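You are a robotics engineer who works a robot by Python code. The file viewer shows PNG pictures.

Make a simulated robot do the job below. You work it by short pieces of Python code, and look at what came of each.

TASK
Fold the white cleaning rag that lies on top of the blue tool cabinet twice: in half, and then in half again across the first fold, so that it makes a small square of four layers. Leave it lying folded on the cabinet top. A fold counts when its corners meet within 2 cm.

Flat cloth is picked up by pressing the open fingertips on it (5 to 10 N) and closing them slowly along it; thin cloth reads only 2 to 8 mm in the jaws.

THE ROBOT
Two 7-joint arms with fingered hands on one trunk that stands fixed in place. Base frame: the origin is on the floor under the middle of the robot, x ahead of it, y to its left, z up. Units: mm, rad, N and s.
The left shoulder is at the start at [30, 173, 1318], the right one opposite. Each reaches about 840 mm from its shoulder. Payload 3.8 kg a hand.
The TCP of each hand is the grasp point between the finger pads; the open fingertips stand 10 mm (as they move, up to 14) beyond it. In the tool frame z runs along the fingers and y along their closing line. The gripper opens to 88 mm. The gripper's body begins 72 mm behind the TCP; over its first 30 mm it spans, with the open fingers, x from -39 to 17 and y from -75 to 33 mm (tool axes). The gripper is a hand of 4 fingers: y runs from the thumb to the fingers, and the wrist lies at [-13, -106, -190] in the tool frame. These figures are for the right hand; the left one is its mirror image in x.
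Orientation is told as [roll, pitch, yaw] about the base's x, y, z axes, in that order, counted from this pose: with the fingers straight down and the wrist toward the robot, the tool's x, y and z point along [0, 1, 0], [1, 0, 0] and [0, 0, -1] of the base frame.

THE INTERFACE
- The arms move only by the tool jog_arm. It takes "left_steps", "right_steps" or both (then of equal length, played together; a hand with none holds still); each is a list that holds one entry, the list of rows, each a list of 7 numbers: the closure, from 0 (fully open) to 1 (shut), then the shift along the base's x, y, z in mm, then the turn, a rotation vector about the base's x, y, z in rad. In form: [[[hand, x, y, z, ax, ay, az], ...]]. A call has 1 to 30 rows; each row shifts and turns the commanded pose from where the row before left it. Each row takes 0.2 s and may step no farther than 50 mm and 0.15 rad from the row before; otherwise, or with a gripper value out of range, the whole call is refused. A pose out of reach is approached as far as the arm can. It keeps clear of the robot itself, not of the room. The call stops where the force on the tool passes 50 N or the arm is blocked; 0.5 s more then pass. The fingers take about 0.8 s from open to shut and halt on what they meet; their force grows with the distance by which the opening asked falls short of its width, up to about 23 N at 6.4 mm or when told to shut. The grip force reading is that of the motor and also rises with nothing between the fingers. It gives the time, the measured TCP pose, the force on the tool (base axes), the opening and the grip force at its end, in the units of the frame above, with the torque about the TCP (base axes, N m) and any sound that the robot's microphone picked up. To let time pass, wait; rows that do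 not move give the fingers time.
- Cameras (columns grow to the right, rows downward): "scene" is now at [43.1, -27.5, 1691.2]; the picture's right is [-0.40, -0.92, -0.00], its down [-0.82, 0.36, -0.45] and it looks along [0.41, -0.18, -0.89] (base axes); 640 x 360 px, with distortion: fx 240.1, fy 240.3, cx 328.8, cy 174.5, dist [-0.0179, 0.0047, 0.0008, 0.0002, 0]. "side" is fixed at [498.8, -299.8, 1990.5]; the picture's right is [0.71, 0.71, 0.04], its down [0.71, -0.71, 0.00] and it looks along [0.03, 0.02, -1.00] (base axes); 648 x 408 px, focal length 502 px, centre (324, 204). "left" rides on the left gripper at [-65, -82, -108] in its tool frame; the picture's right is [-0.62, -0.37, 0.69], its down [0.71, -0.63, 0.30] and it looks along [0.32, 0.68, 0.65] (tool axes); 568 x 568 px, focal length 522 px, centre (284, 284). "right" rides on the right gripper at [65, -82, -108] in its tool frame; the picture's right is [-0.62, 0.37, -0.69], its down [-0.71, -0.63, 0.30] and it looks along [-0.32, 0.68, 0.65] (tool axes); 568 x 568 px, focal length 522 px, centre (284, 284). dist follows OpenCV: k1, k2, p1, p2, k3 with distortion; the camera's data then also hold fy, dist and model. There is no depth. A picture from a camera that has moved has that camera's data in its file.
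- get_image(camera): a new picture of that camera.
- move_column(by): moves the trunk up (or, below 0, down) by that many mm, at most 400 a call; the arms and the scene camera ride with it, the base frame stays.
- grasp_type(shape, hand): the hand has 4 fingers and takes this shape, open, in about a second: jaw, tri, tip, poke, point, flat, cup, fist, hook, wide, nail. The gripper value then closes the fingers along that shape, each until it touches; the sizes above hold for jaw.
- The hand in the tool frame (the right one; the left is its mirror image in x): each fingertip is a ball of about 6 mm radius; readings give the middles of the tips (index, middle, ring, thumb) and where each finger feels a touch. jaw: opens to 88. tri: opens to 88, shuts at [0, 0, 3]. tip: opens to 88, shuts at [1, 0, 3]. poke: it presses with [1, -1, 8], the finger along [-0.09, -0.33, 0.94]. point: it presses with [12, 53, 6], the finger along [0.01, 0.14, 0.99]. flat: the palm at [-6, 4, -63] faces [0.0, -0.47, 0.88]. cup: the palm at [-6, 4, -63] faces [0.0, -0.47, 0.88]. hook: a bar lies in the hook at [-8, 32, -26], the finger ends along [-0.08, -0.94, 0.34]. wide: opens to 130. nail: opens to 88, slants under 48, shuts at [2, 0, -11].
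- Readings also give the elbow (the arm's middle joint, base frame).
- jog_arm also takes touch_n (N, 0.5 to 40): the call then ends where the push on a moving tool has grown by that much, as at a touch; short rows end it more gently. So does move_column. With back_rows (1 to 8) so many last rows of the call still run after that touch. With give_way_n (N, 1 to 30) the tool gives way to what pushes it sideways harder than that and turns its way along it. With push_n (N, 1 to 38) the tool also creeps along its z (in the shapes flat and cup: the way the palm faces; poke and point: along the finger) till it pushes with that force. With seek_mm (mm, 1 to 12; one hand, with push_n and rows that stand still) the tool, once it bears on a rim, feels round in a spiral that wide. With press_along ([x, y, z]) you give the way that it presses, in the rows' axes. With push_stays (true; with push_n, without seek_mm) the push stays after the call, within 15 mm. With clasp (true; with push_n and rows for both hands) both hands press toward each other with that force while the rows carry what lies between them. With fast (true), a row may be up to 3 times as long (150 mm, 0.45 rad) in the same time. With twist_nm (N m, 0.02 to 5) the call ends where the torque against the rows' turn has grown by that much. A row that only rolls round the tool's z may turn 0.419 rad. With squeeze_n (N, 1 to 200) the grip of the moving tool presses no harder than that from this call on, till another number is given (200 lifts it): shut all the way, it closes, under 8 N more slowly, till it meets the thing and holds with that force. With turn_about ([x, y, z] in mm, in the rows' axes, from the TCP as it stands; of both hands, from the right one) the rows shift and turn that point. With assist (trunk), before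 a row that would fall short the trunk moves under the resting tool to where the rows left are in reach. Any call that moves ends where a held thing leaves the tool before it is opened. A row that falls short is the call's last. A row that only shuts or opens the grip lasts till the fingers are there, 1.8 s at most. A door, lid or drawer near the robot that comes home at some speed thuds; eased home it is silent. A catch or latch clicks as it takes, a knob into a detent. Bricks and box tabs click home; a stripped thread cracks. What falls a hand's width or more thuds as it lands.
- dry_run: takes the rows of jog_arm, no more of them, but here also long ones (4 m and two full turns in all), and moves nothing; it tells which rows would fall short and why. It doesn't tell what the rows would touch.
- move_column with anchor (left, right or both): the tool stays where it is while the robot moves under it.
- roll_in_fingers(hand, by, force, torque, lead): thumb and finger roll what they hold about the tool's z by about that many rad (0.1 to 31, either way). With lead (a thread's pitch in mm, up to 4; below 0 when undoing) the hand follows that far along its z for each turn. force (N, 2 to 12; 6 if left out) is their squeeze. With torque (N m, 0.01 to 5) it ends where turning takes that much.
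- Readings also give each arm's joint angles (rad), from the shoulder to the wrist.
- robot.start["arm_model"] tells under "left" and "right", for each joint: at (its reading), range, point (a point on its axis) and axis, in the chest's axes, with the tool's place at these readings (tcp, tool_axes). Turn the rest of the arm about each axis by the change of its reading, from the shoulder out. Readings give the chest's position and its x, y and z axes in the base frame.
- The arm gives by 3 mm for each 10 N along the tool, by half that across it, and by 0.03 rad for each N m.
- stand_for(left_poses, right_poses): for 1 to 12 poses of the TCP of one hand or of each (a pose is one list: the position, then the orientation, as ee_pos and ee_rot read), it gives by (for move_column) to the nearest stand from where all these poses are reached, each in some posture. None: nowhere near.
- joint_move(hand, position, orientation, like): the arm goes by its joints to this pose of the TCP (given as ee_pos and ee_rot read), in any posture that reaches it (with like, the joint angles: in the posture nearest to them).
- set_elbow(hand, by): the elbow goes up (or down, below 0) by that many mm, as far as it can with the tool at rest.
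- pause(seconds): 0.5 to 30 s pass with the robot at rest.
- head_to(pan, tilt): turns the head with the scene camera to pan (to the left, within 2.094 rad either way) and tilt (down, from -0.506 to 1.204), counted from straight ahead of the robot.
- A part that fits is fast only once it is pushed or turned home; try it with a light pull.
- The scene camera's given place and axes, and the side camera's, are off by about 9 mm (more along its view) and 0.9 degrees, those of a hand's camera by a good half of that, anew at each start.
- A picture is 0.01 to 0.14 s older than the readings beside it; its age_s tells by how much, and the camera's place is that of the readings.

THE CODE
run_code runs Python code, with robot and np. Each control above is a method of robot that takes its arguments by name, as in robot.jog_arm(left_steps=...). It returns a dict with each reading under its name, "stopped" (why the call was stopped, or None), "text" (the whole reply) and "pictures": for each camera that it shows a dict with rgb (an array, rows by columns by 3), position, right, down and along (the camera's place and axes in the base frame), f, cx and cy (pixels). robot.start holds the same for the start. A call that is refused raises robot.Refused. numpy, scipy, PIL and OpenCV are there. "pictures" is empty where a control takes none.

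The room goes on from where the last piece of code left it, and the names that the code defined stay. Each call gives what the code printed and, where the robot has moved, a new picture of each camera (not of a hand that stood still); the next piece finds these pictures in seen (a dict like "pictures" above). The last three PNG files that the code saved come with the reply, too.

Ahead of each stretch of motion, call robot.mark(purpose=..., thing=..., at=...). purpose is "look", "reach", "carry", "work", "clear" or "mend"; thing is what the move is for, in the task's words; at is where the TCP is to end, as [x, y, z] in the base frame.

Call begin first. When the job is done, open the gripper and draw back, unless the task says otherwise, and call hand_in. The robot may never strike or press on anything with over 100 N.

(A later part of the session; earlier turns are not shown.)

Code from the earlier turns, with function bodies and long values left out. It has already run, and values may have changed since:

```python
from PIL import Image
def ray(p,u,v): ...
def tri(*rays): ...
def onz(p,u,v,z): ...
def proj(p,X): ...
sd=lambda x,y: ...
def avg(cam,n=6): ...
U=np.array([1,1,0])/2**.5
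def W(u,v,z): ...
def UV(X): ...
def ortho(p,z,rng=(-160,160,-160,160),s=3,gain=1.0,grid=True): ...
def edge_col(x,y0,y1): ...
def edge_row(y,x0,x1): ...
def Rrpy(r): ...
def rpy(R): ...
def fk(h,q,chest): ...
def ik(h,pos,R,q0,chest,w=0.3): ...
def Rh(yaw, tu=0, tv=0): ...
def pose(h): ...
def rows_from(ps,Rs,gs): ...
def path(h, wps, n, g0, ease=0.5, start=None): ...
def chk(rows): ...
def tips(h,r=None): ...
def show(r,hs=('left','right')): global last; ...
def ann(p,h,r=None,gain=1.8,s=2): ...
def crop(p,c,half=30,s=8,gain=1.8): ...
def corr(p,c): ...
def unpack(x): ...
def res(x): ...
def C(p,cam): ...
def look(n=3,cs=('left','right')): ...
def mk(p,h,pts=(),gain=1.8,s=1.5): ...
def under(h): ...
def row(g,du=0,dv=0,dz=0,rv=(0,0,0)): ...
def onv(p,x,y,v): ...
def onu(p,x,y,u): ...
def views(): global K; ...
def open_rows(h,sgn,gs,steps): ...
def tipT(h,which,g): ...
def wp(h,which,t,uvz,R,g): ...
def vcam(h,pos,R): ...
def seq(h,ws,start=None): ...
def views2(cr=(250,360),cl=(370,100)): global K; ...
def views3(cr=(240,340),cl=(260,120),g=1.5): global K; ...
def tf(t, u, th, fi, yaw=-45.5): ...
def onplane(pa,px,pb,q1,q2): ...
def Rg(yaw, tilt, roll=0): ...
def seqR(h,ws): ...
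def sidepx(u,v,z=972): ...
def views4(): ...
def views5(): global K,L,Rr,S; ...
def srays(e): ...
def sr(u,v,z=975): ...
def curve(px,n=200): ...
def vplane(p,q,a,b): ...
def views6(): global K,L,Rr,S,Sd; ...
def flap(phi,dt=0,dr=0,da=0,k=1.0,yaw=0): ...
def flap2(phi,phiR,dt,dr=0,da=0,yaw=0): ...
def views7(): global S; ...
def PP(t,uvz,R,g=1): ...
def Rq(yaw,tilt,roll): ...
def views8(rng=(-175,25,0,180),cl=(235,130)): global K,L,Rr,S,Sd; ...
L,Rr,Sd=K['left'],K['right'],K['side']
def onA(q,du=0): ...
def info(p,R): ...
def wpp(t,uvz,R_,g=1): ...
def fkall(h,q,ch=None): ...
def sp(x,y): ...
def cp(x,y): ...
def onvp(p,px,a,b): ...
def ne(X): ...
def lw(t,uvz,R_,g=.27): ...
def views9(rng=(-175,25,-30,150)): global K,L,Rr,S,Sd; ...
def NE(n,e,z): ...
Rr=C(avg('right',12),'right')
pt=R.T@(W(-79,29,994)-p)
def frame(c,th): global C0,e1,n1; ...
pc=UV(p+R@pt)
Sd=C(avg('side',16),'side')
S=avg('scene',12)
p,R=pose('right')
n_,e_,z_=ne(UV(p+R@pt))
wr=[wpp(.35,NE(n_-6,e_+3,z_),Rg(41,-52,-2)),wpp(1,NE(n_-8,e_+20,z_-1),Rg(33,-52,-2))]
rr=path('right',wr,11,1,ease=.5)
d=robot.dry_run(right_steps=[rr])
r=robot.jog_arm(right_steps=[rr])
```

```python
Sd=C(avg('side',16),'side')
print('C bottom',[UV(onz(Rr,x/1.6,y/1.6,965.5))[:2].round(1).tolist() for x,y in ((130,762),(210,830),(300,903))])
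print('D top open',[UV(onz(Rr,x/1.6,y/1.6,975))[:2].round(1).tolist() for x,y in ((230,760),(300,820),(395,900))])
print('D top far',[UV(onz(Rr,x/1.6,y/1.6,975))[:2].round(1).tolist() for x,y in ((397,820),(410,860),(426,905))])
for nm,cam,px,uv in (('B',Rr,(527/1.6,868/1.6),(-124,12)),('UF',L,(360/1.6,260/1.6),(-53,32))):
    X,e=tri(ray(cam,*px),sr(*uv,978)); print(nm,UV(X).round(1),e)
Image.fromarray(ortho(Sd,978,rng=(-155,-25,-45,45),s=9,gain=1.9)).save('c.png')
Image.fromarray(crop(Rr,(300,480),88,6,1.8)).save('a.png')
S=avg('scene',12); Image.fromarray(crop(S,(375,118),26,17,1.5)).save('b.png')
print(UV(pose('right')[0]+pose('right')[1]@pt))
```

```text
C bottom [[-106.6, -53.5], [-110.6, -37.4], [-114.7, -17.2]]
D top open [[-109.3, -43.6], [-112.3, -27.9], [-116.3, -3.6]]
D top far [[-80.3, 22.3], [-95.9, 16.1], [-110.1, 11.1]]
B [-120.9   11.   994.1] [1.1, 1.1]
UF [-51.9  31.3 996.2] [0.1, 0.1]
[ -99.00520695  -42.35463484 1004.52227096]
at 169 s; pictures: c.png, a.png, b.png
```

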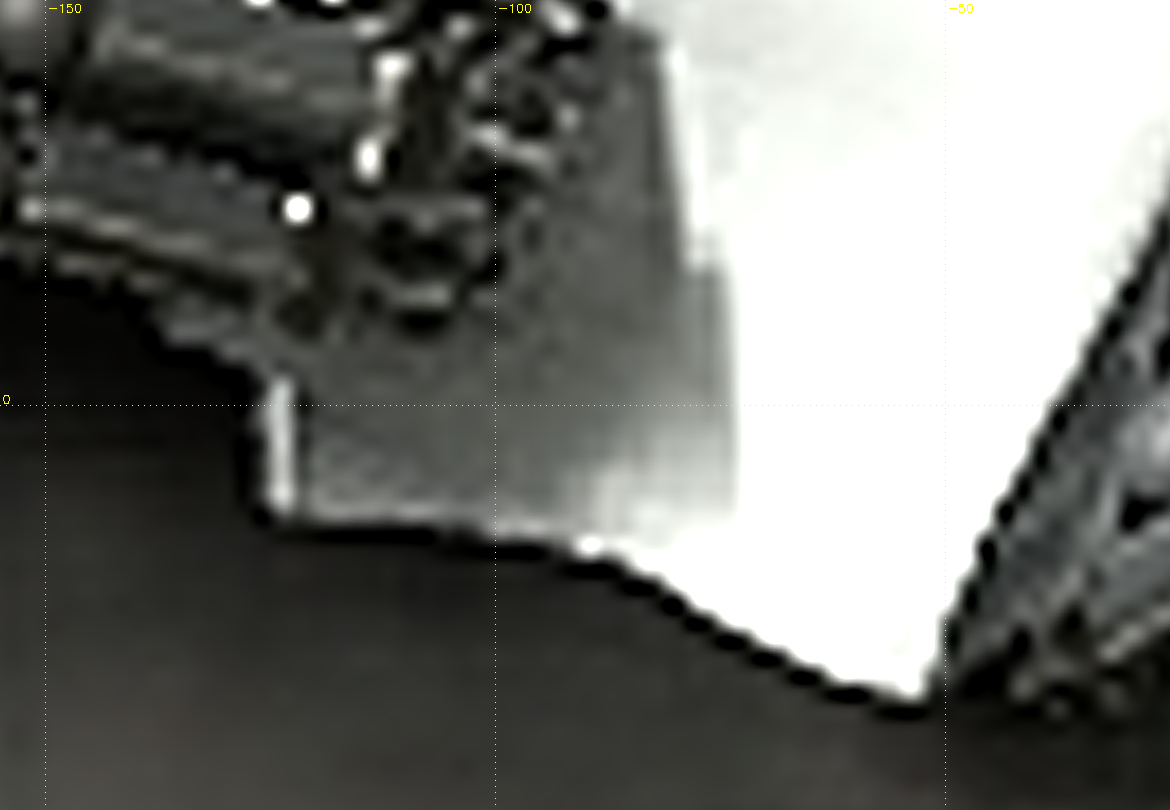

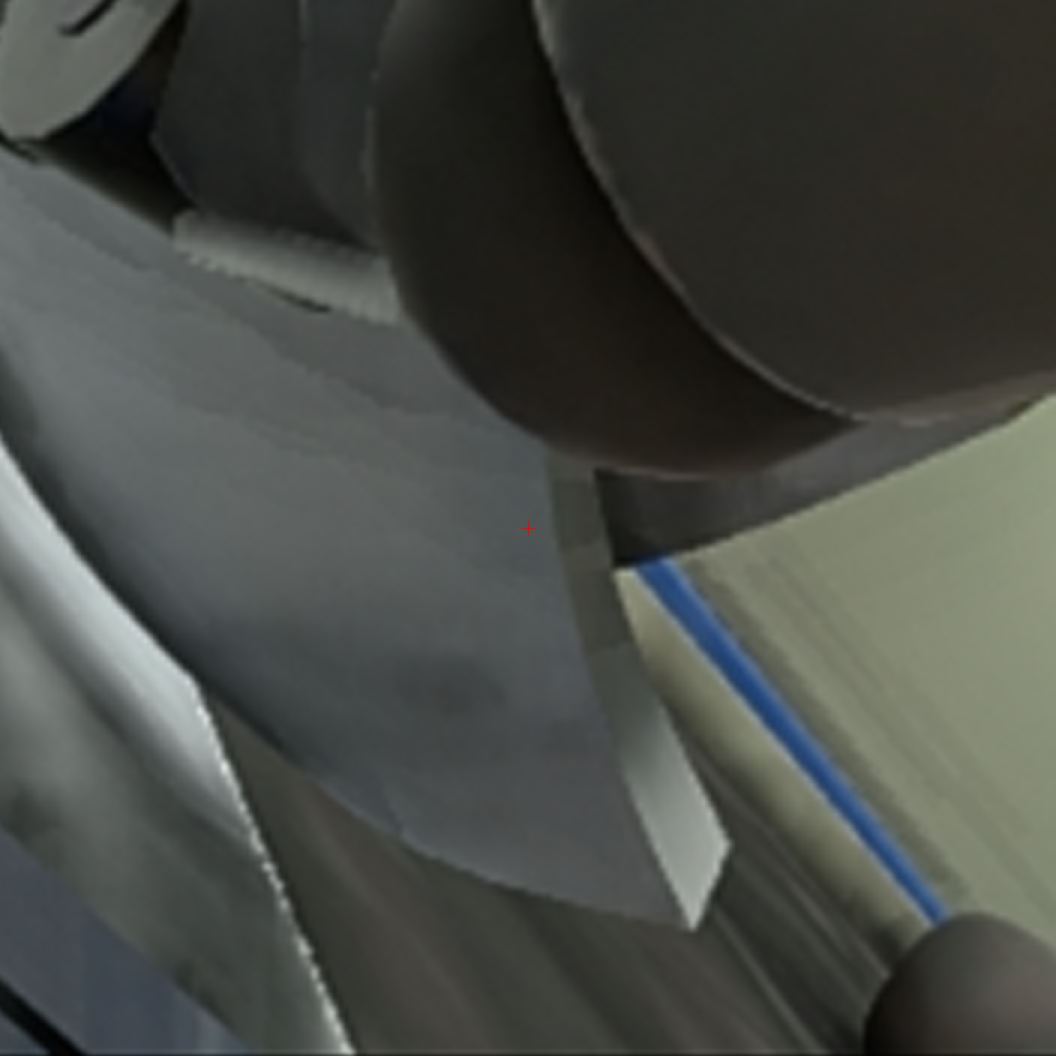

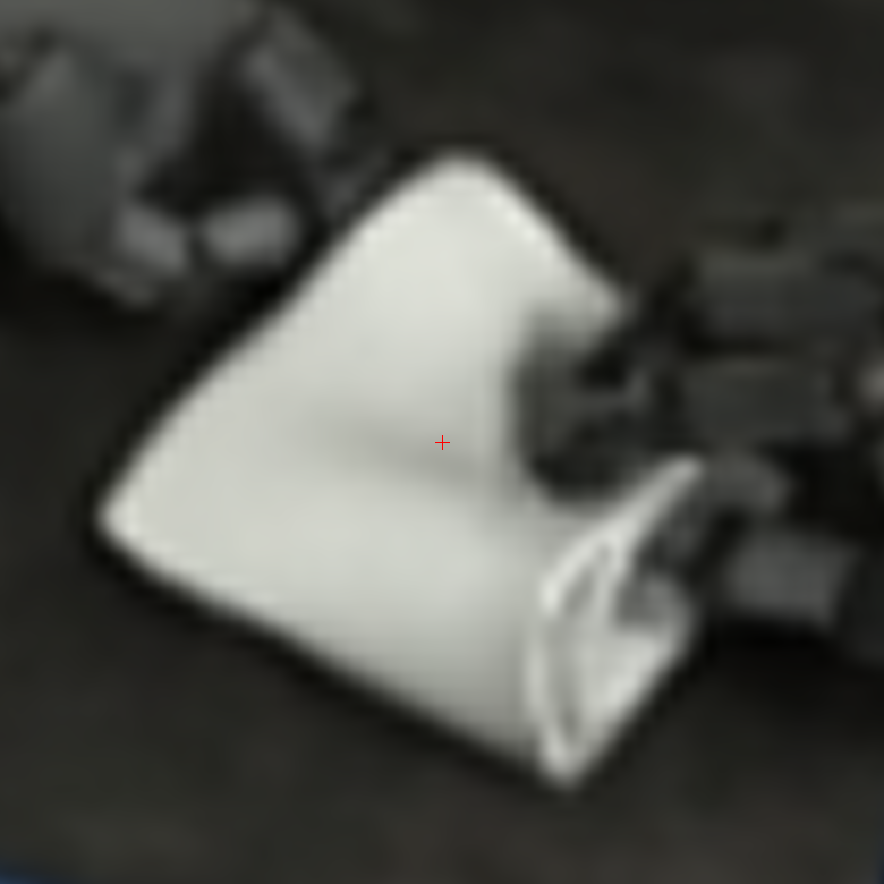

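```python
frame((-122,6),15)
p,R=pose('right'); n_,e_,z_=ne(UV(p+R@pt)); print(n_,e_,z_)
wr=[wpp(.45,NE(n_+4.5,e_+.5,z_-3),Rg(34,-49,0)),wpp(1,NE(n_+6,e_+1,994),Rg(35,-46,3))]
rr=path('right',wr,8,1,ease=.5)
d=robot.dry_run(right_steps=[rr]); print(chk(rr),info(wr[-1][1],wr[-1][2]),d['text'][:40])
robot.mark(purpose='mend',thing='white cleaning rag: lay the upper flap on the lower half',at=wr[-1][1].round(1).tolist())
r=robot.jog_arm(right_steps=[rr]); show(r)
views9(rng=(-160,40,-115,65))
```

```text
9.7 -52.7 1004.5
(np.float64(2.1), np.float64(0.024)) ('wrist', [-304.0, -52.0, 1053.0], 'cam', [-219.0, -121.0, 1016.0], 'thenar', [-171.0, -49.0, 1003.0]) every row is in reach
right fingertips a
t 170.6 stopped None
left uvz [ 8.000e-01 -9.300e+00  9.707e+02] rot [ -9.7  -0.1 -82. ] F [0.2, -0.2, 2.7] w 80.4 gf 0.0 q [-0.553, 1.658, 0.166, 0.471, 0.168, 0.899, -0.934] elb [  76. -360. 1217.]
   tips [[-39.9, 26.1, 974.4], [17.4, -4.5, 1016.5], [30.2, 1.7, 1019.8], [-24.1, 4.9, 994.8]]
right uvz [-92.6 -38.  999.4] rot [  2.7 -46.5  34.8] F [-0.1, -0.4, 0.1] w 4.8 gf 8.2 q [1.737, 1.098, 0.965, 1.885, 0.677, 0.71, -2.503] elb [-469. -215. 1236.]
   tips [[-84.9, -42.3, 1002.9], [-88.6, -28.0, 1002.1], [-92.5, -13.3, 1001.3], [-97.7, -39.4, 990.4]]
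at 171 s; pictures: scene, right, side, a.png, b.png, c.png
```

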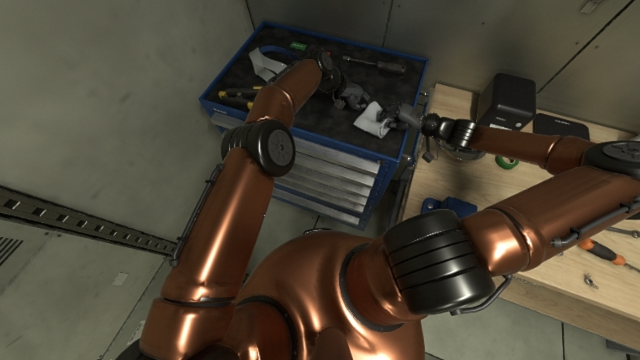

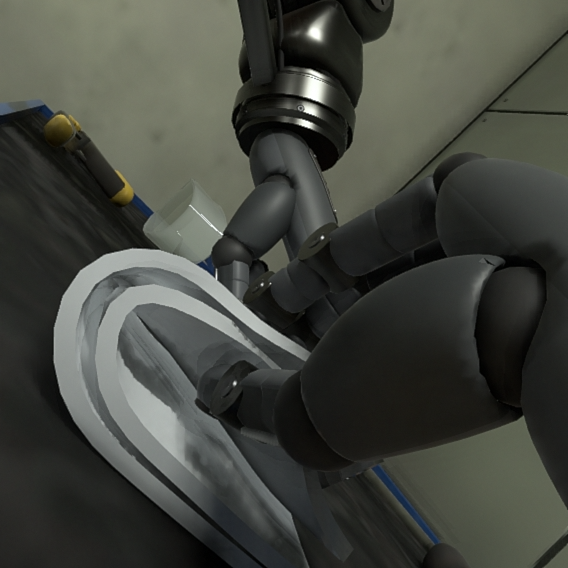

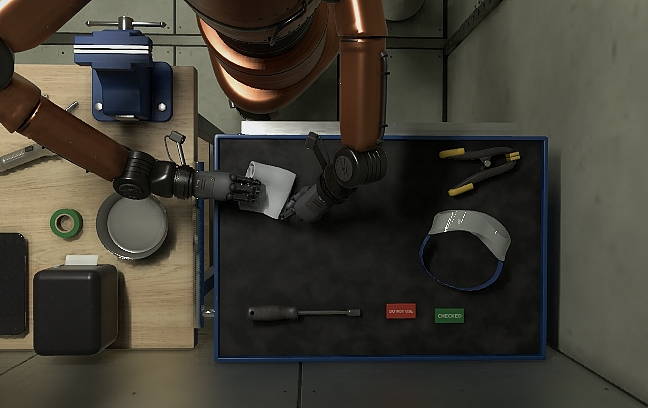

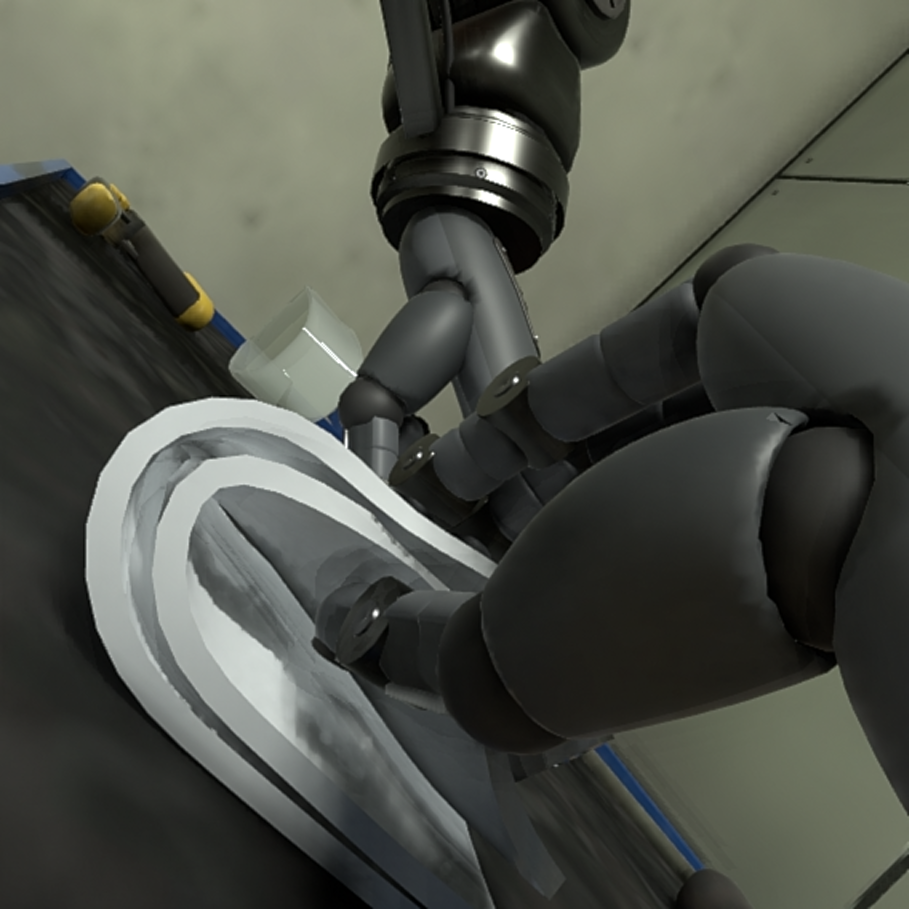

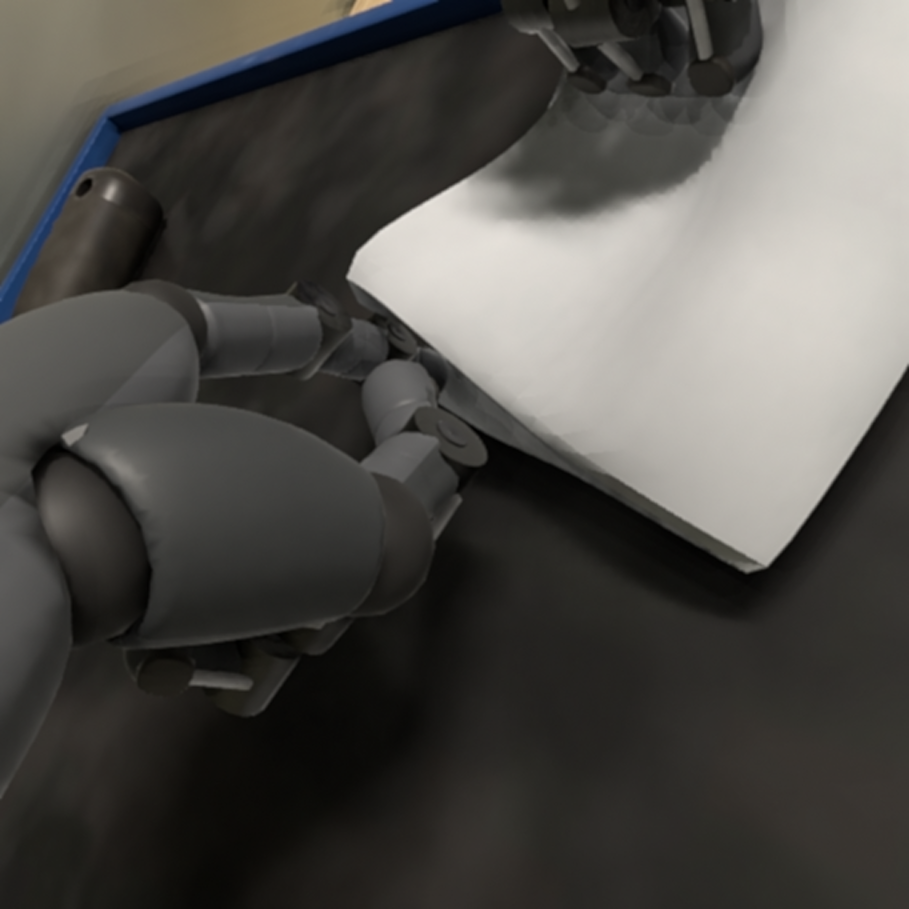

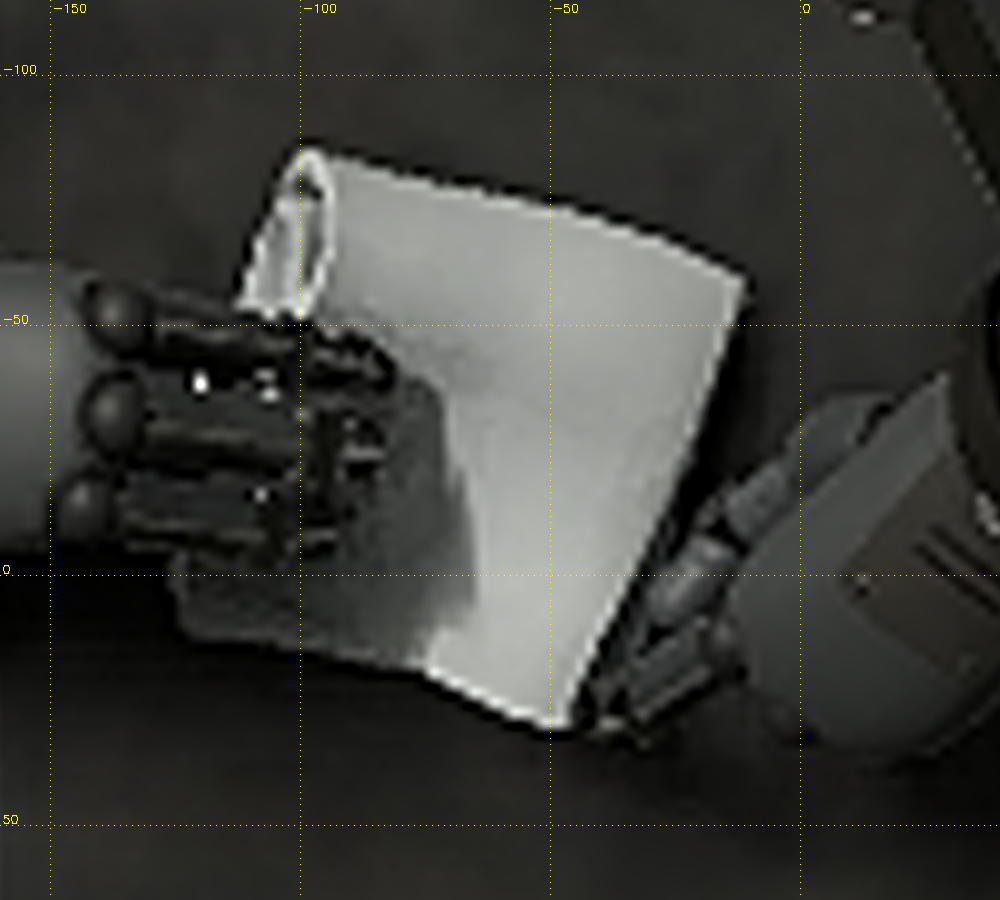

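```python
Sd=C(avg('side',16),'side'); Rr=C(avg('right',12),'right')
print('C bottom',[UV(onz(Rr,x/1.6,y/1.6,965.5))[:2].round(1).tolist() for x,y in ((160,730),(260,820),(365,903))])
print('D top far',[UV(onz(Rr,x/1.6,y/1.6,975))[:2].round(1).tolist() for x,y in ((468,826),(480,870),(490,905))])
for nm,cam,px,uv in (('B',Rr,(556/1.6,890/1.6),(-123,12)),('UF',L,(349/1.6,277/1.6),(-48,30))):
    X,e=tri(ray(cam,*px),sr(*uv,978)); print(nm,UV(X).round(1),e)
Image.fromarray(ortho(Sd,978,rng=(-155,-25,-45,45),s=9,gain=2.0)).save('c.png')
Image.fromarray(crop(Rr,(310,490),78,7,2.4)).save('a.png')
print(UV(pose('right')[0]+pose('right')[1]@pt))
```

```text
C bottom [[-112.0, -55.1], [-117.6, -36.8], [-121.3, -15.3]]
D top far [[-96.6, 13.3], [-110.0, 9.0], [-119.0, 6.2]]
B [-121.8   11.7  984.5] [0.4, 0.4]
UF [-46.7  29.3 997.6] [0.2, 0.2]
[-92.04402405 -39.41151529 995.95635799]
at 171 s; pictures: c.png, a.png
```

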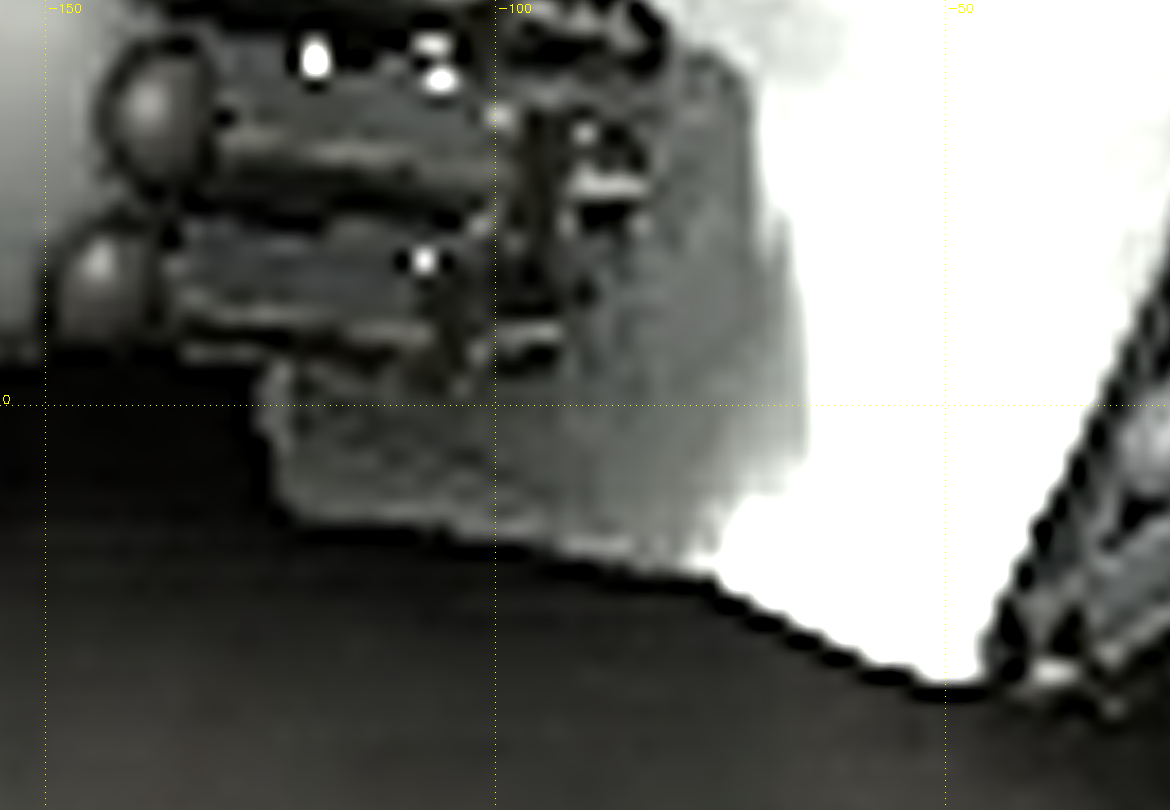

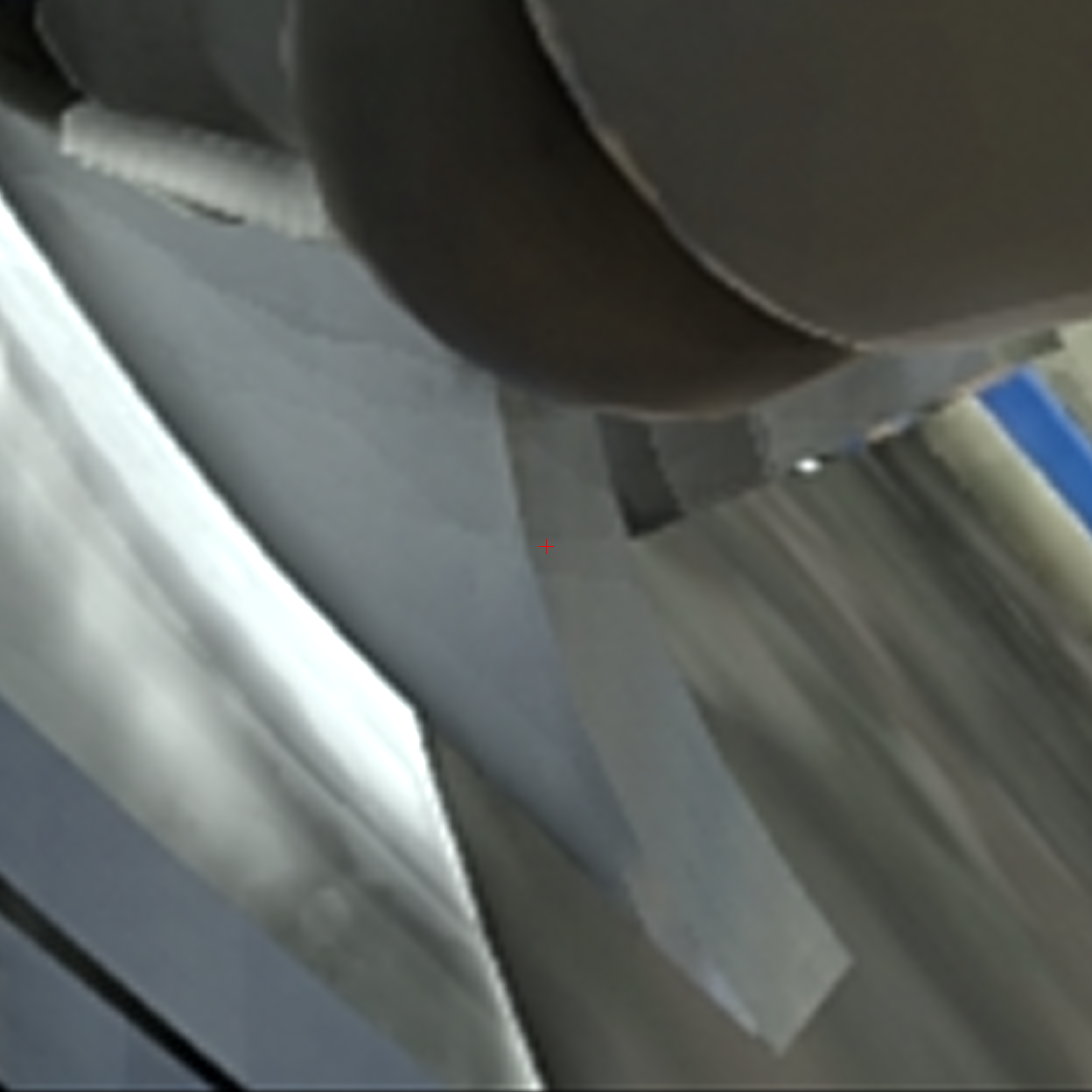

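```python
frame((-126,2),18)
n_,e_,z_=ne(UV(tips('right')[3])); print(n_,e_,z_)
R1=Rg(33,-45,1)
wps=[wp('right','thumb',.25,NE(n_-.5,e_,z_-2.5),Rg(34.5,-46,2),.85),wp('right','thumb',.5,NE(n_-5,e_-1.5,985.5),R1,.68),wp('right','thumb',.8,NE(n_-21,e_-2,985.5),R1,.58),wp('right','thumb',1,NE(n_-32,e_,989),R1,.55)]
rows=path('right',wps,11,1,ease=.2)
d=robot.dry_run(right_steps=[rows]); print(chk(rows),info(wps[-1][1],wps[-1][2]),d['text'][:30],NE(n_-32,e_,989))
robot.mark(purpose='clear',thing='white cleaning rag',at=wps[-1][1].round(1).tolist())
r=robot.jog_arm(right_steps=[rows]); show(r)
views9(rng=(-160,40,-115,65))
```

```text
14.1 -48.1 990.4
(np.float64(5.5), np.float64(0.018)) ('wrist', [-320.0, -73.0, 1068.0], 'cam', [-231.0, -136.0, 1028.0], 'thenar', [-188.0, -61.0, 1016.0]) every row is in reach
right fi (np.float64(-128.16019421224826), np.float64(-49.277222633108444), 989)
t 173.1 stopped None
left uvz [  1.1  -9.5 971. ] rot [ -9.7  -0.1 -82. ] F [-0.1, 0.6, 3.9] w 0.2 gf 0.1 q [-0.552, 1.658, 0.166, 0.471, 0.168, 0.899, -0.934] elb [  76. -360. 1217.]
   tips [[-39.3, 26.3, 973.2], [17.7, -4.7, 1016.8], [30.5, 1.5, 1020.1], [-23.8, 4.8, 995.1]]
right uvz [-110.2  -46.  1008.5] rot [  1.  -44.5  33.3] F [0.3, -0.2, 0.2] w 38.8 gf 0.1 q [1.826, 1.058, 1.007, 1.97, 0.7, 0.656, -2.536] elb [-485. -237. 1251.]
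   tips [[-89.3, -47.1, 1023.9], [-92.1, -33.5, 1023.6], [-96.2, -20.0, 1026.3], [-126.8, -48.9, 988.7]]
at 173 s; pictures: scene, right, left, side, a.png, b.png, c.png
```

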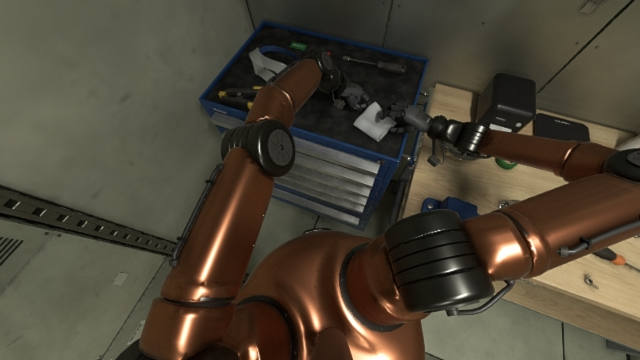

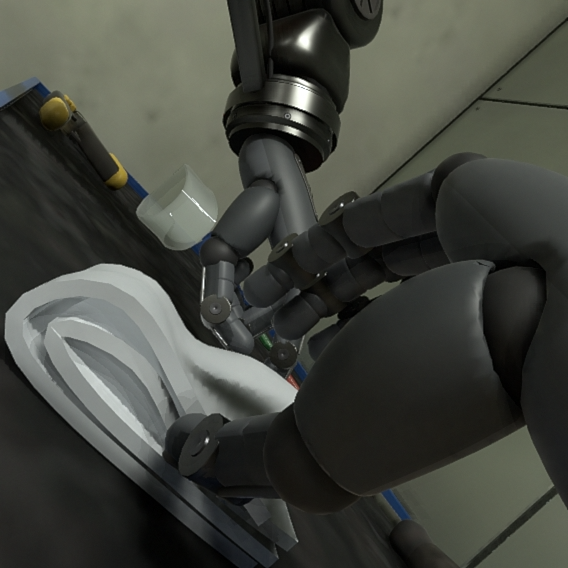

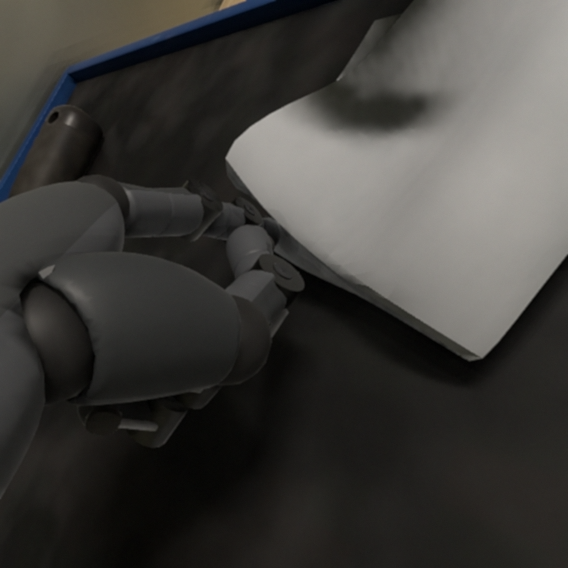

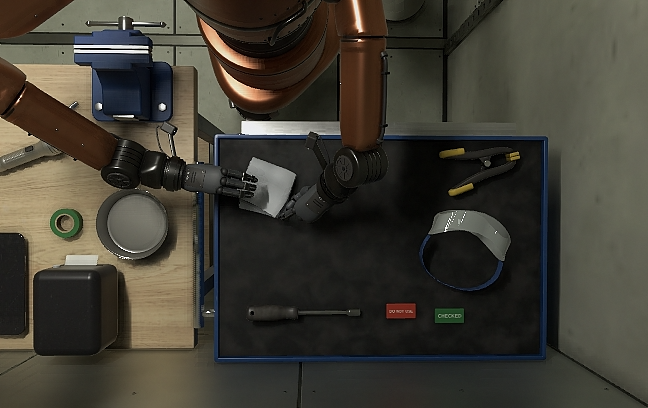

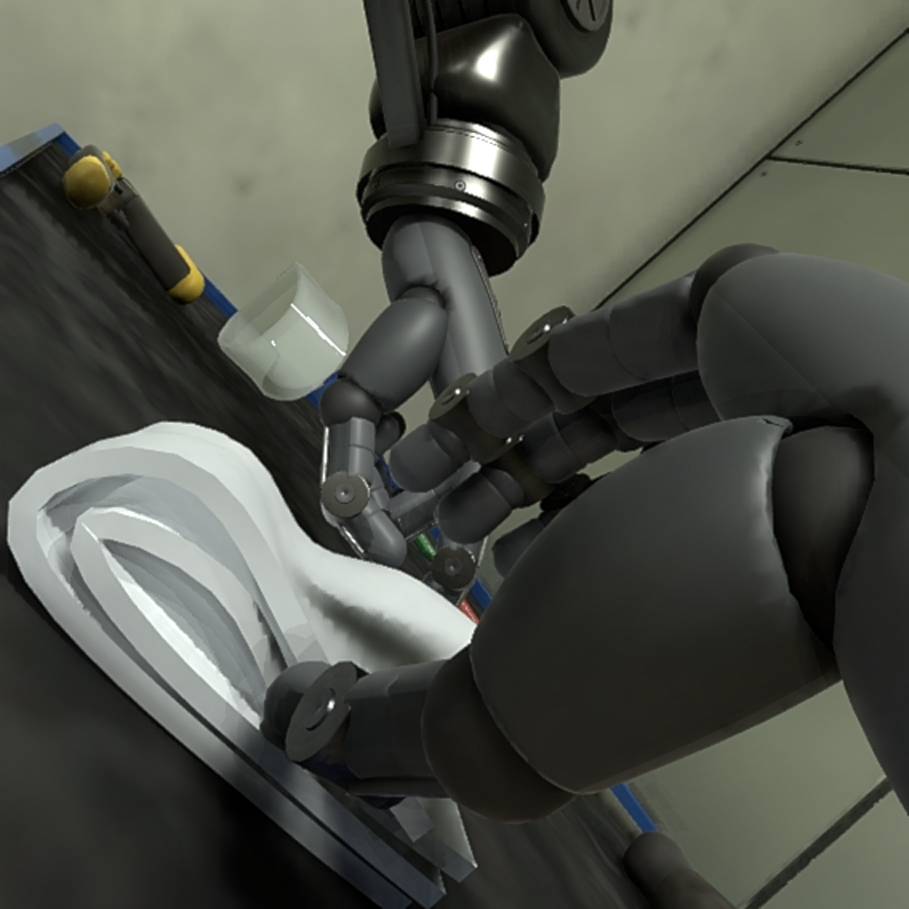

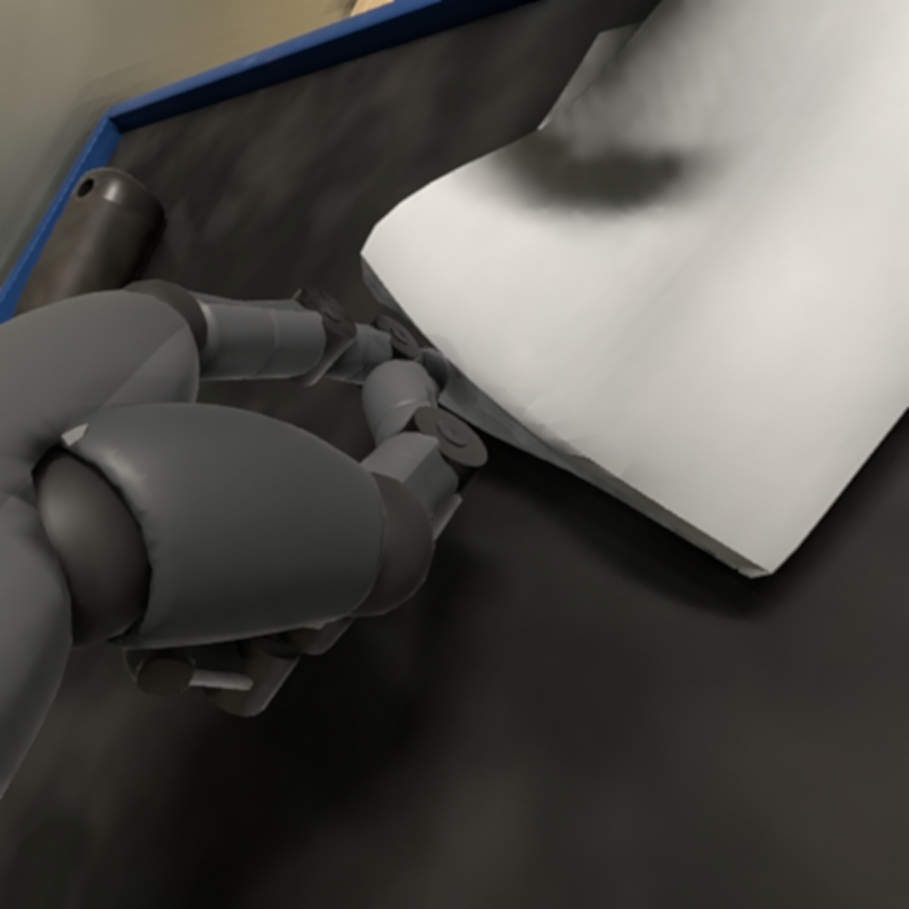

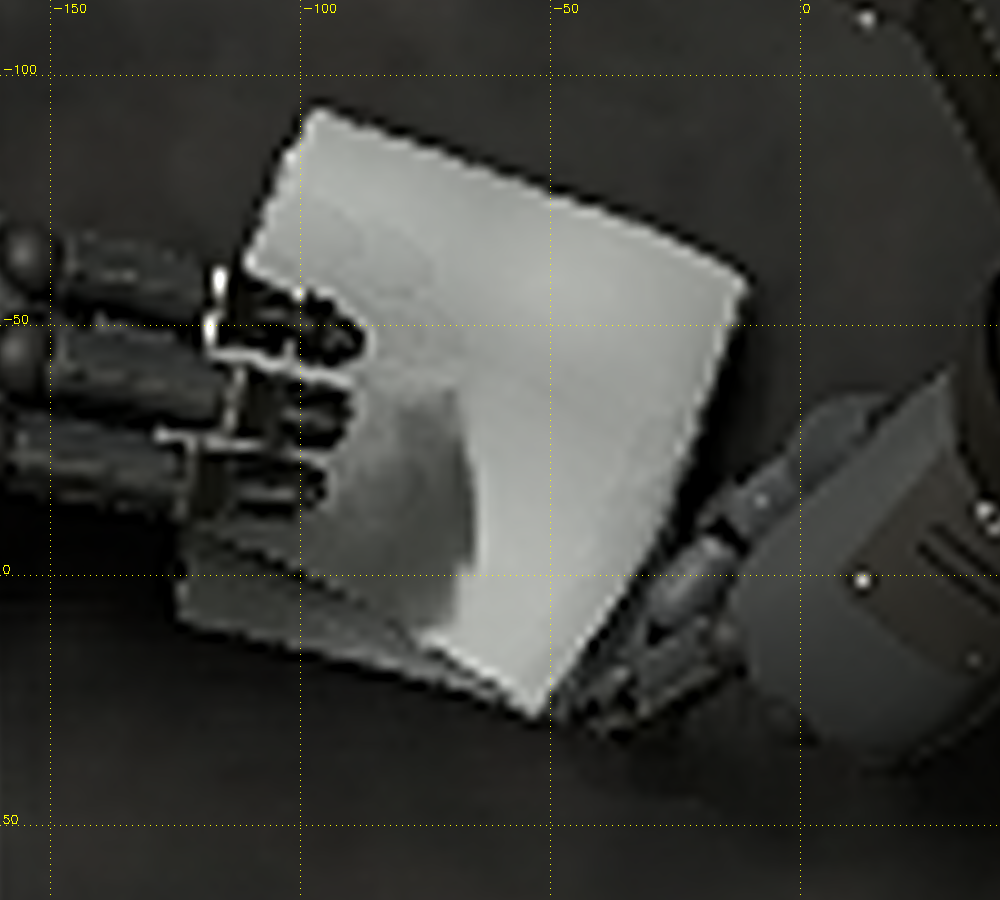

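```python
Sd=C(avg('side',16),'side'); Rr=C(avg('right',16),'right')
Image.fromarray(ortho(Sd,978,rng=(-145,-35,-40,40),s=10,gain=2.0)).save('c.png')
Image.fromarray(crop(Rr,(262,520),48,11,2.2)).save('a.png')
Image.fromarray(crop(Rr,(110,360),110,5,1.3)).save('b.png')
```

```text
at 173 s; pictures: c.png, a.png, b.png
```

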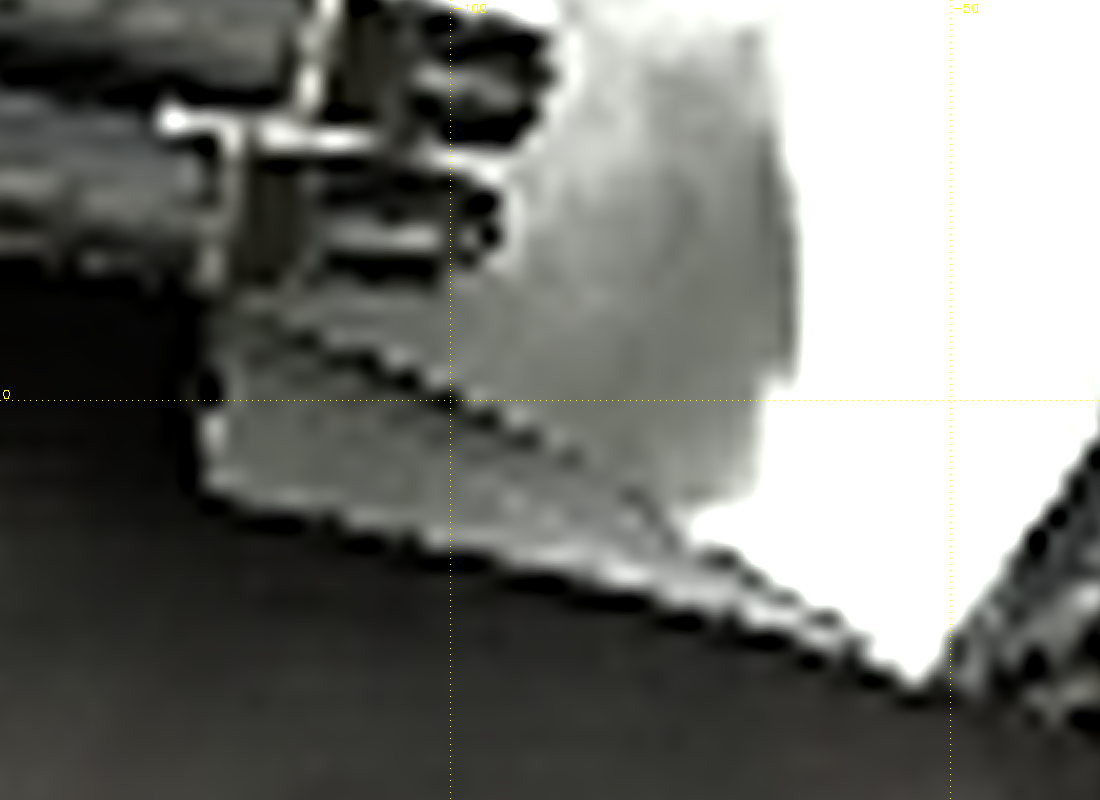

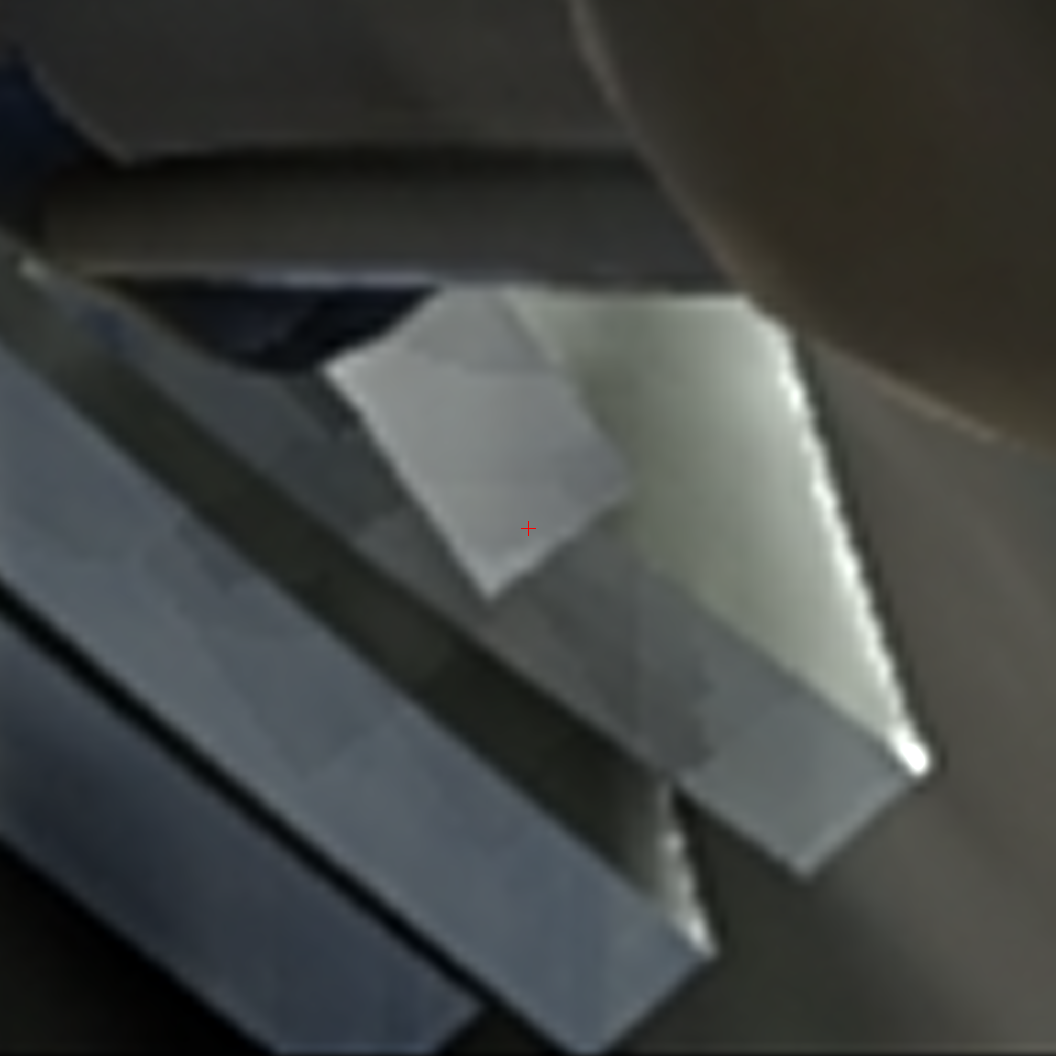

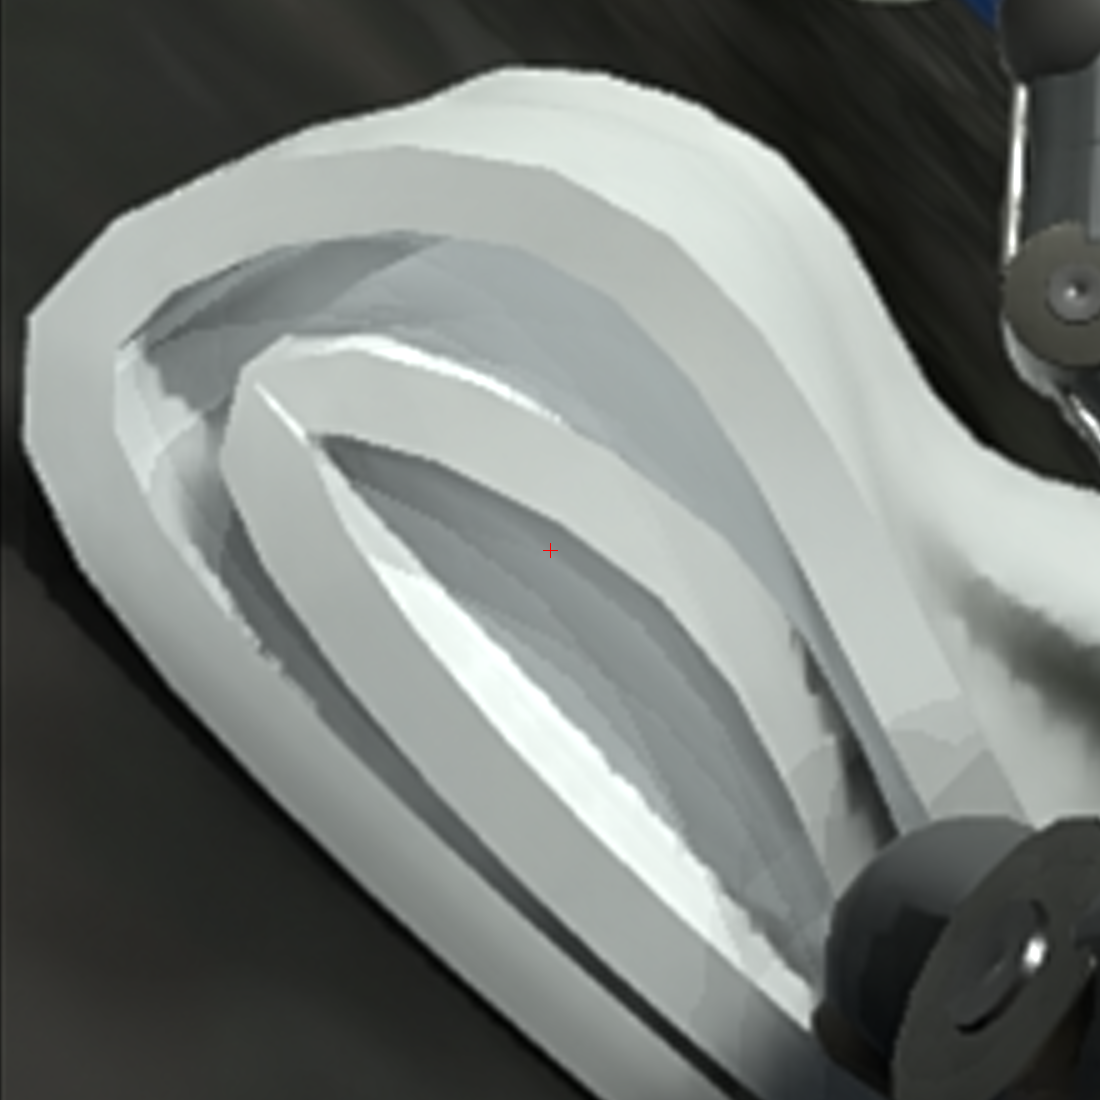

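```python
def cpx(x,y): return (214+x/11,472+y/11)
X,e=tri(ray(Rr,*cpx(865,825)),sr(-125.3,9.3,978)); print('B',UV(X).round(1),e)
for nm,p_ in (('A',(559,545)),('B',(865,825)),('D',(655,1003)),('C',(422,1061))):
    o,d=ray(Rr,*cpx(*p_)); print(nm,[UV(o+d*((u-UV(o)[0])/(d@U))).round(1).tolist() for u in (-128,-125,-122)])
print('C bottom',[UV(onz(Rr,*cpx(x,y),965.3))[:2].round(1).tolist() for x,y in ((0,838),(270,1050))], UV(onz(Rr,0+300/5,250+862/5,965.3))[:2].round(1))
for nm,cam,px,uv in (('UF',L,(362/1.6,252/1.6),(-52,28)),('B',L,(600/1.6,31/1.6),(-125.3,9.3))):
    X,e=tri(ray(cam,*px),sr(*uv,978)); print(nm,UV(X).round(1),e)
for nm,pts in (('outer',[(25,380),(120,220),(400,148),(670,240),(860,470),(1020,810)]),('inner',[(222,450),(250,365),(400,350),(600,435),(790,640)])):
    print(nm,[ne(onvp(Rr,(x/5,250+y/5),(-98,-93),(-125,-11))).tolist() for x,y in pts])
```

```text
B [-123.7    8.3  981.2] [1.4, 1.4]
A [[-128.0, -14.2, 984.9], [-125.0, -10.9, 983.6], [-122.0, -7.6, 982.2]]
B [[-128.0, 0.9, 983.6], [-125.0, 4.6, 982.2], [-122.0, 8.4, 980.7]]
D [[-128.0, 0.7, 976.5], [-125.0, 4.4, 974.9], [-122.0, 8.1, 973.2]]
C [[-128.0, -3.5, 971.9], [-125.0, 0.1, 970.1], [-122.0, 3.7, 968.3]]
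C bottom [[-118.5, -9.4], [-120.3, 1.4]] [-107.   -66.6]
UF [-50.9  27.  999.2] [0.3, 0.3]
B [-125.     9.8  977.5] [0.6, 0.6]
outer [[-2.7, -97.7, 973.4], [-2.7, -100.4, 982.2], [-2.7, -94.2, 994.4], [-2.8, -82.2, 1000.7], [-2.9, -67.2, 999.5], [-2.9, -47.9, 993.0]]
inner [[-2.8, -89.0, 977.6], [-2.8, -91.2, 981.6], [-2.8, -86.9, 987.3], [-2.8, -77.3, 991.4], [-2.9, -62.9, 990.8]]
at 173 s; pictures: none, as the robot has not moved
```

```python
R1=Rg(30,-37,0)
wps=[wp('right','thumb',.4,(-126,-32,998),Rg(32,-42,0),.52),wp('right','thumb',.75,(-113,-17,998),R1,.5),wp('right','thumb',1,(-111,-15.5,988.5),R1,.5)]
rows=path('right',wps,11,.55,ease=.6)
d=robot.dry_run(right_steps=[rows]); print(chk(rows),info(wps[-1][1],wps[-1][2]),d['text'][:30])
robot.mark(purpose='mend',thing='white cleaning rag: corner of the top ply',at=wps[-1][1].round(1).tolist())
r=robot.jog_arm(right_steps=[rows+[row(.5)]*2]); show(r); print(r.get('right_mean force'))
views9(rng=(-160,40,-115,65))
```

```text
(np.float64(9.2), np.float64(0.033)) ('wrist', [-286.0, -49.0, 1095.0], 'cam', [-200.0, -107.0, 1044.0], 'thenar', [-164.0, -30.0, 1025.0]) every row is in reach
right fi
t 175.8 stopped None
left uvz [  1.2  -9.4 970.9] rot [ -9.7  -0.1 -82. ] F [-1.4, -0.5, 3.7] w 80.7 gf 0.0 q [-0.553, 1.655, 0.166, 0.475, 0.168, 0.899, -0.932] elb [  80. -359. 1216.]
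   tips [[-38.7, 25.6, 973.5], [17.8, -4.6, 1016.7], [30.6, 1.6, 1020.0], [-23.7, 4.9, 995.0]]
right uvz [ -93.1  -10.9 1007.7] rot [  0.1 -37.2  30. ] F [-0.5, 0.3, 1.1] w 42.9 gf 0.0 q [1.721, 0.993, 1.014, 1.944, 0.778, 0.489, -2.499] elb [-460. -216. 1270.]
   tips [[-69.1, -10.0, 1022.2], [-73.2, 3.8, 1022.0], [-77.1, 17.1, 1024.7], [-113.2, -16.5, 988.7]]
[0.46, -0.44, 0.72]
at 176 s; pictures: scene, right, left, side, a.png, b.png, c.png
```

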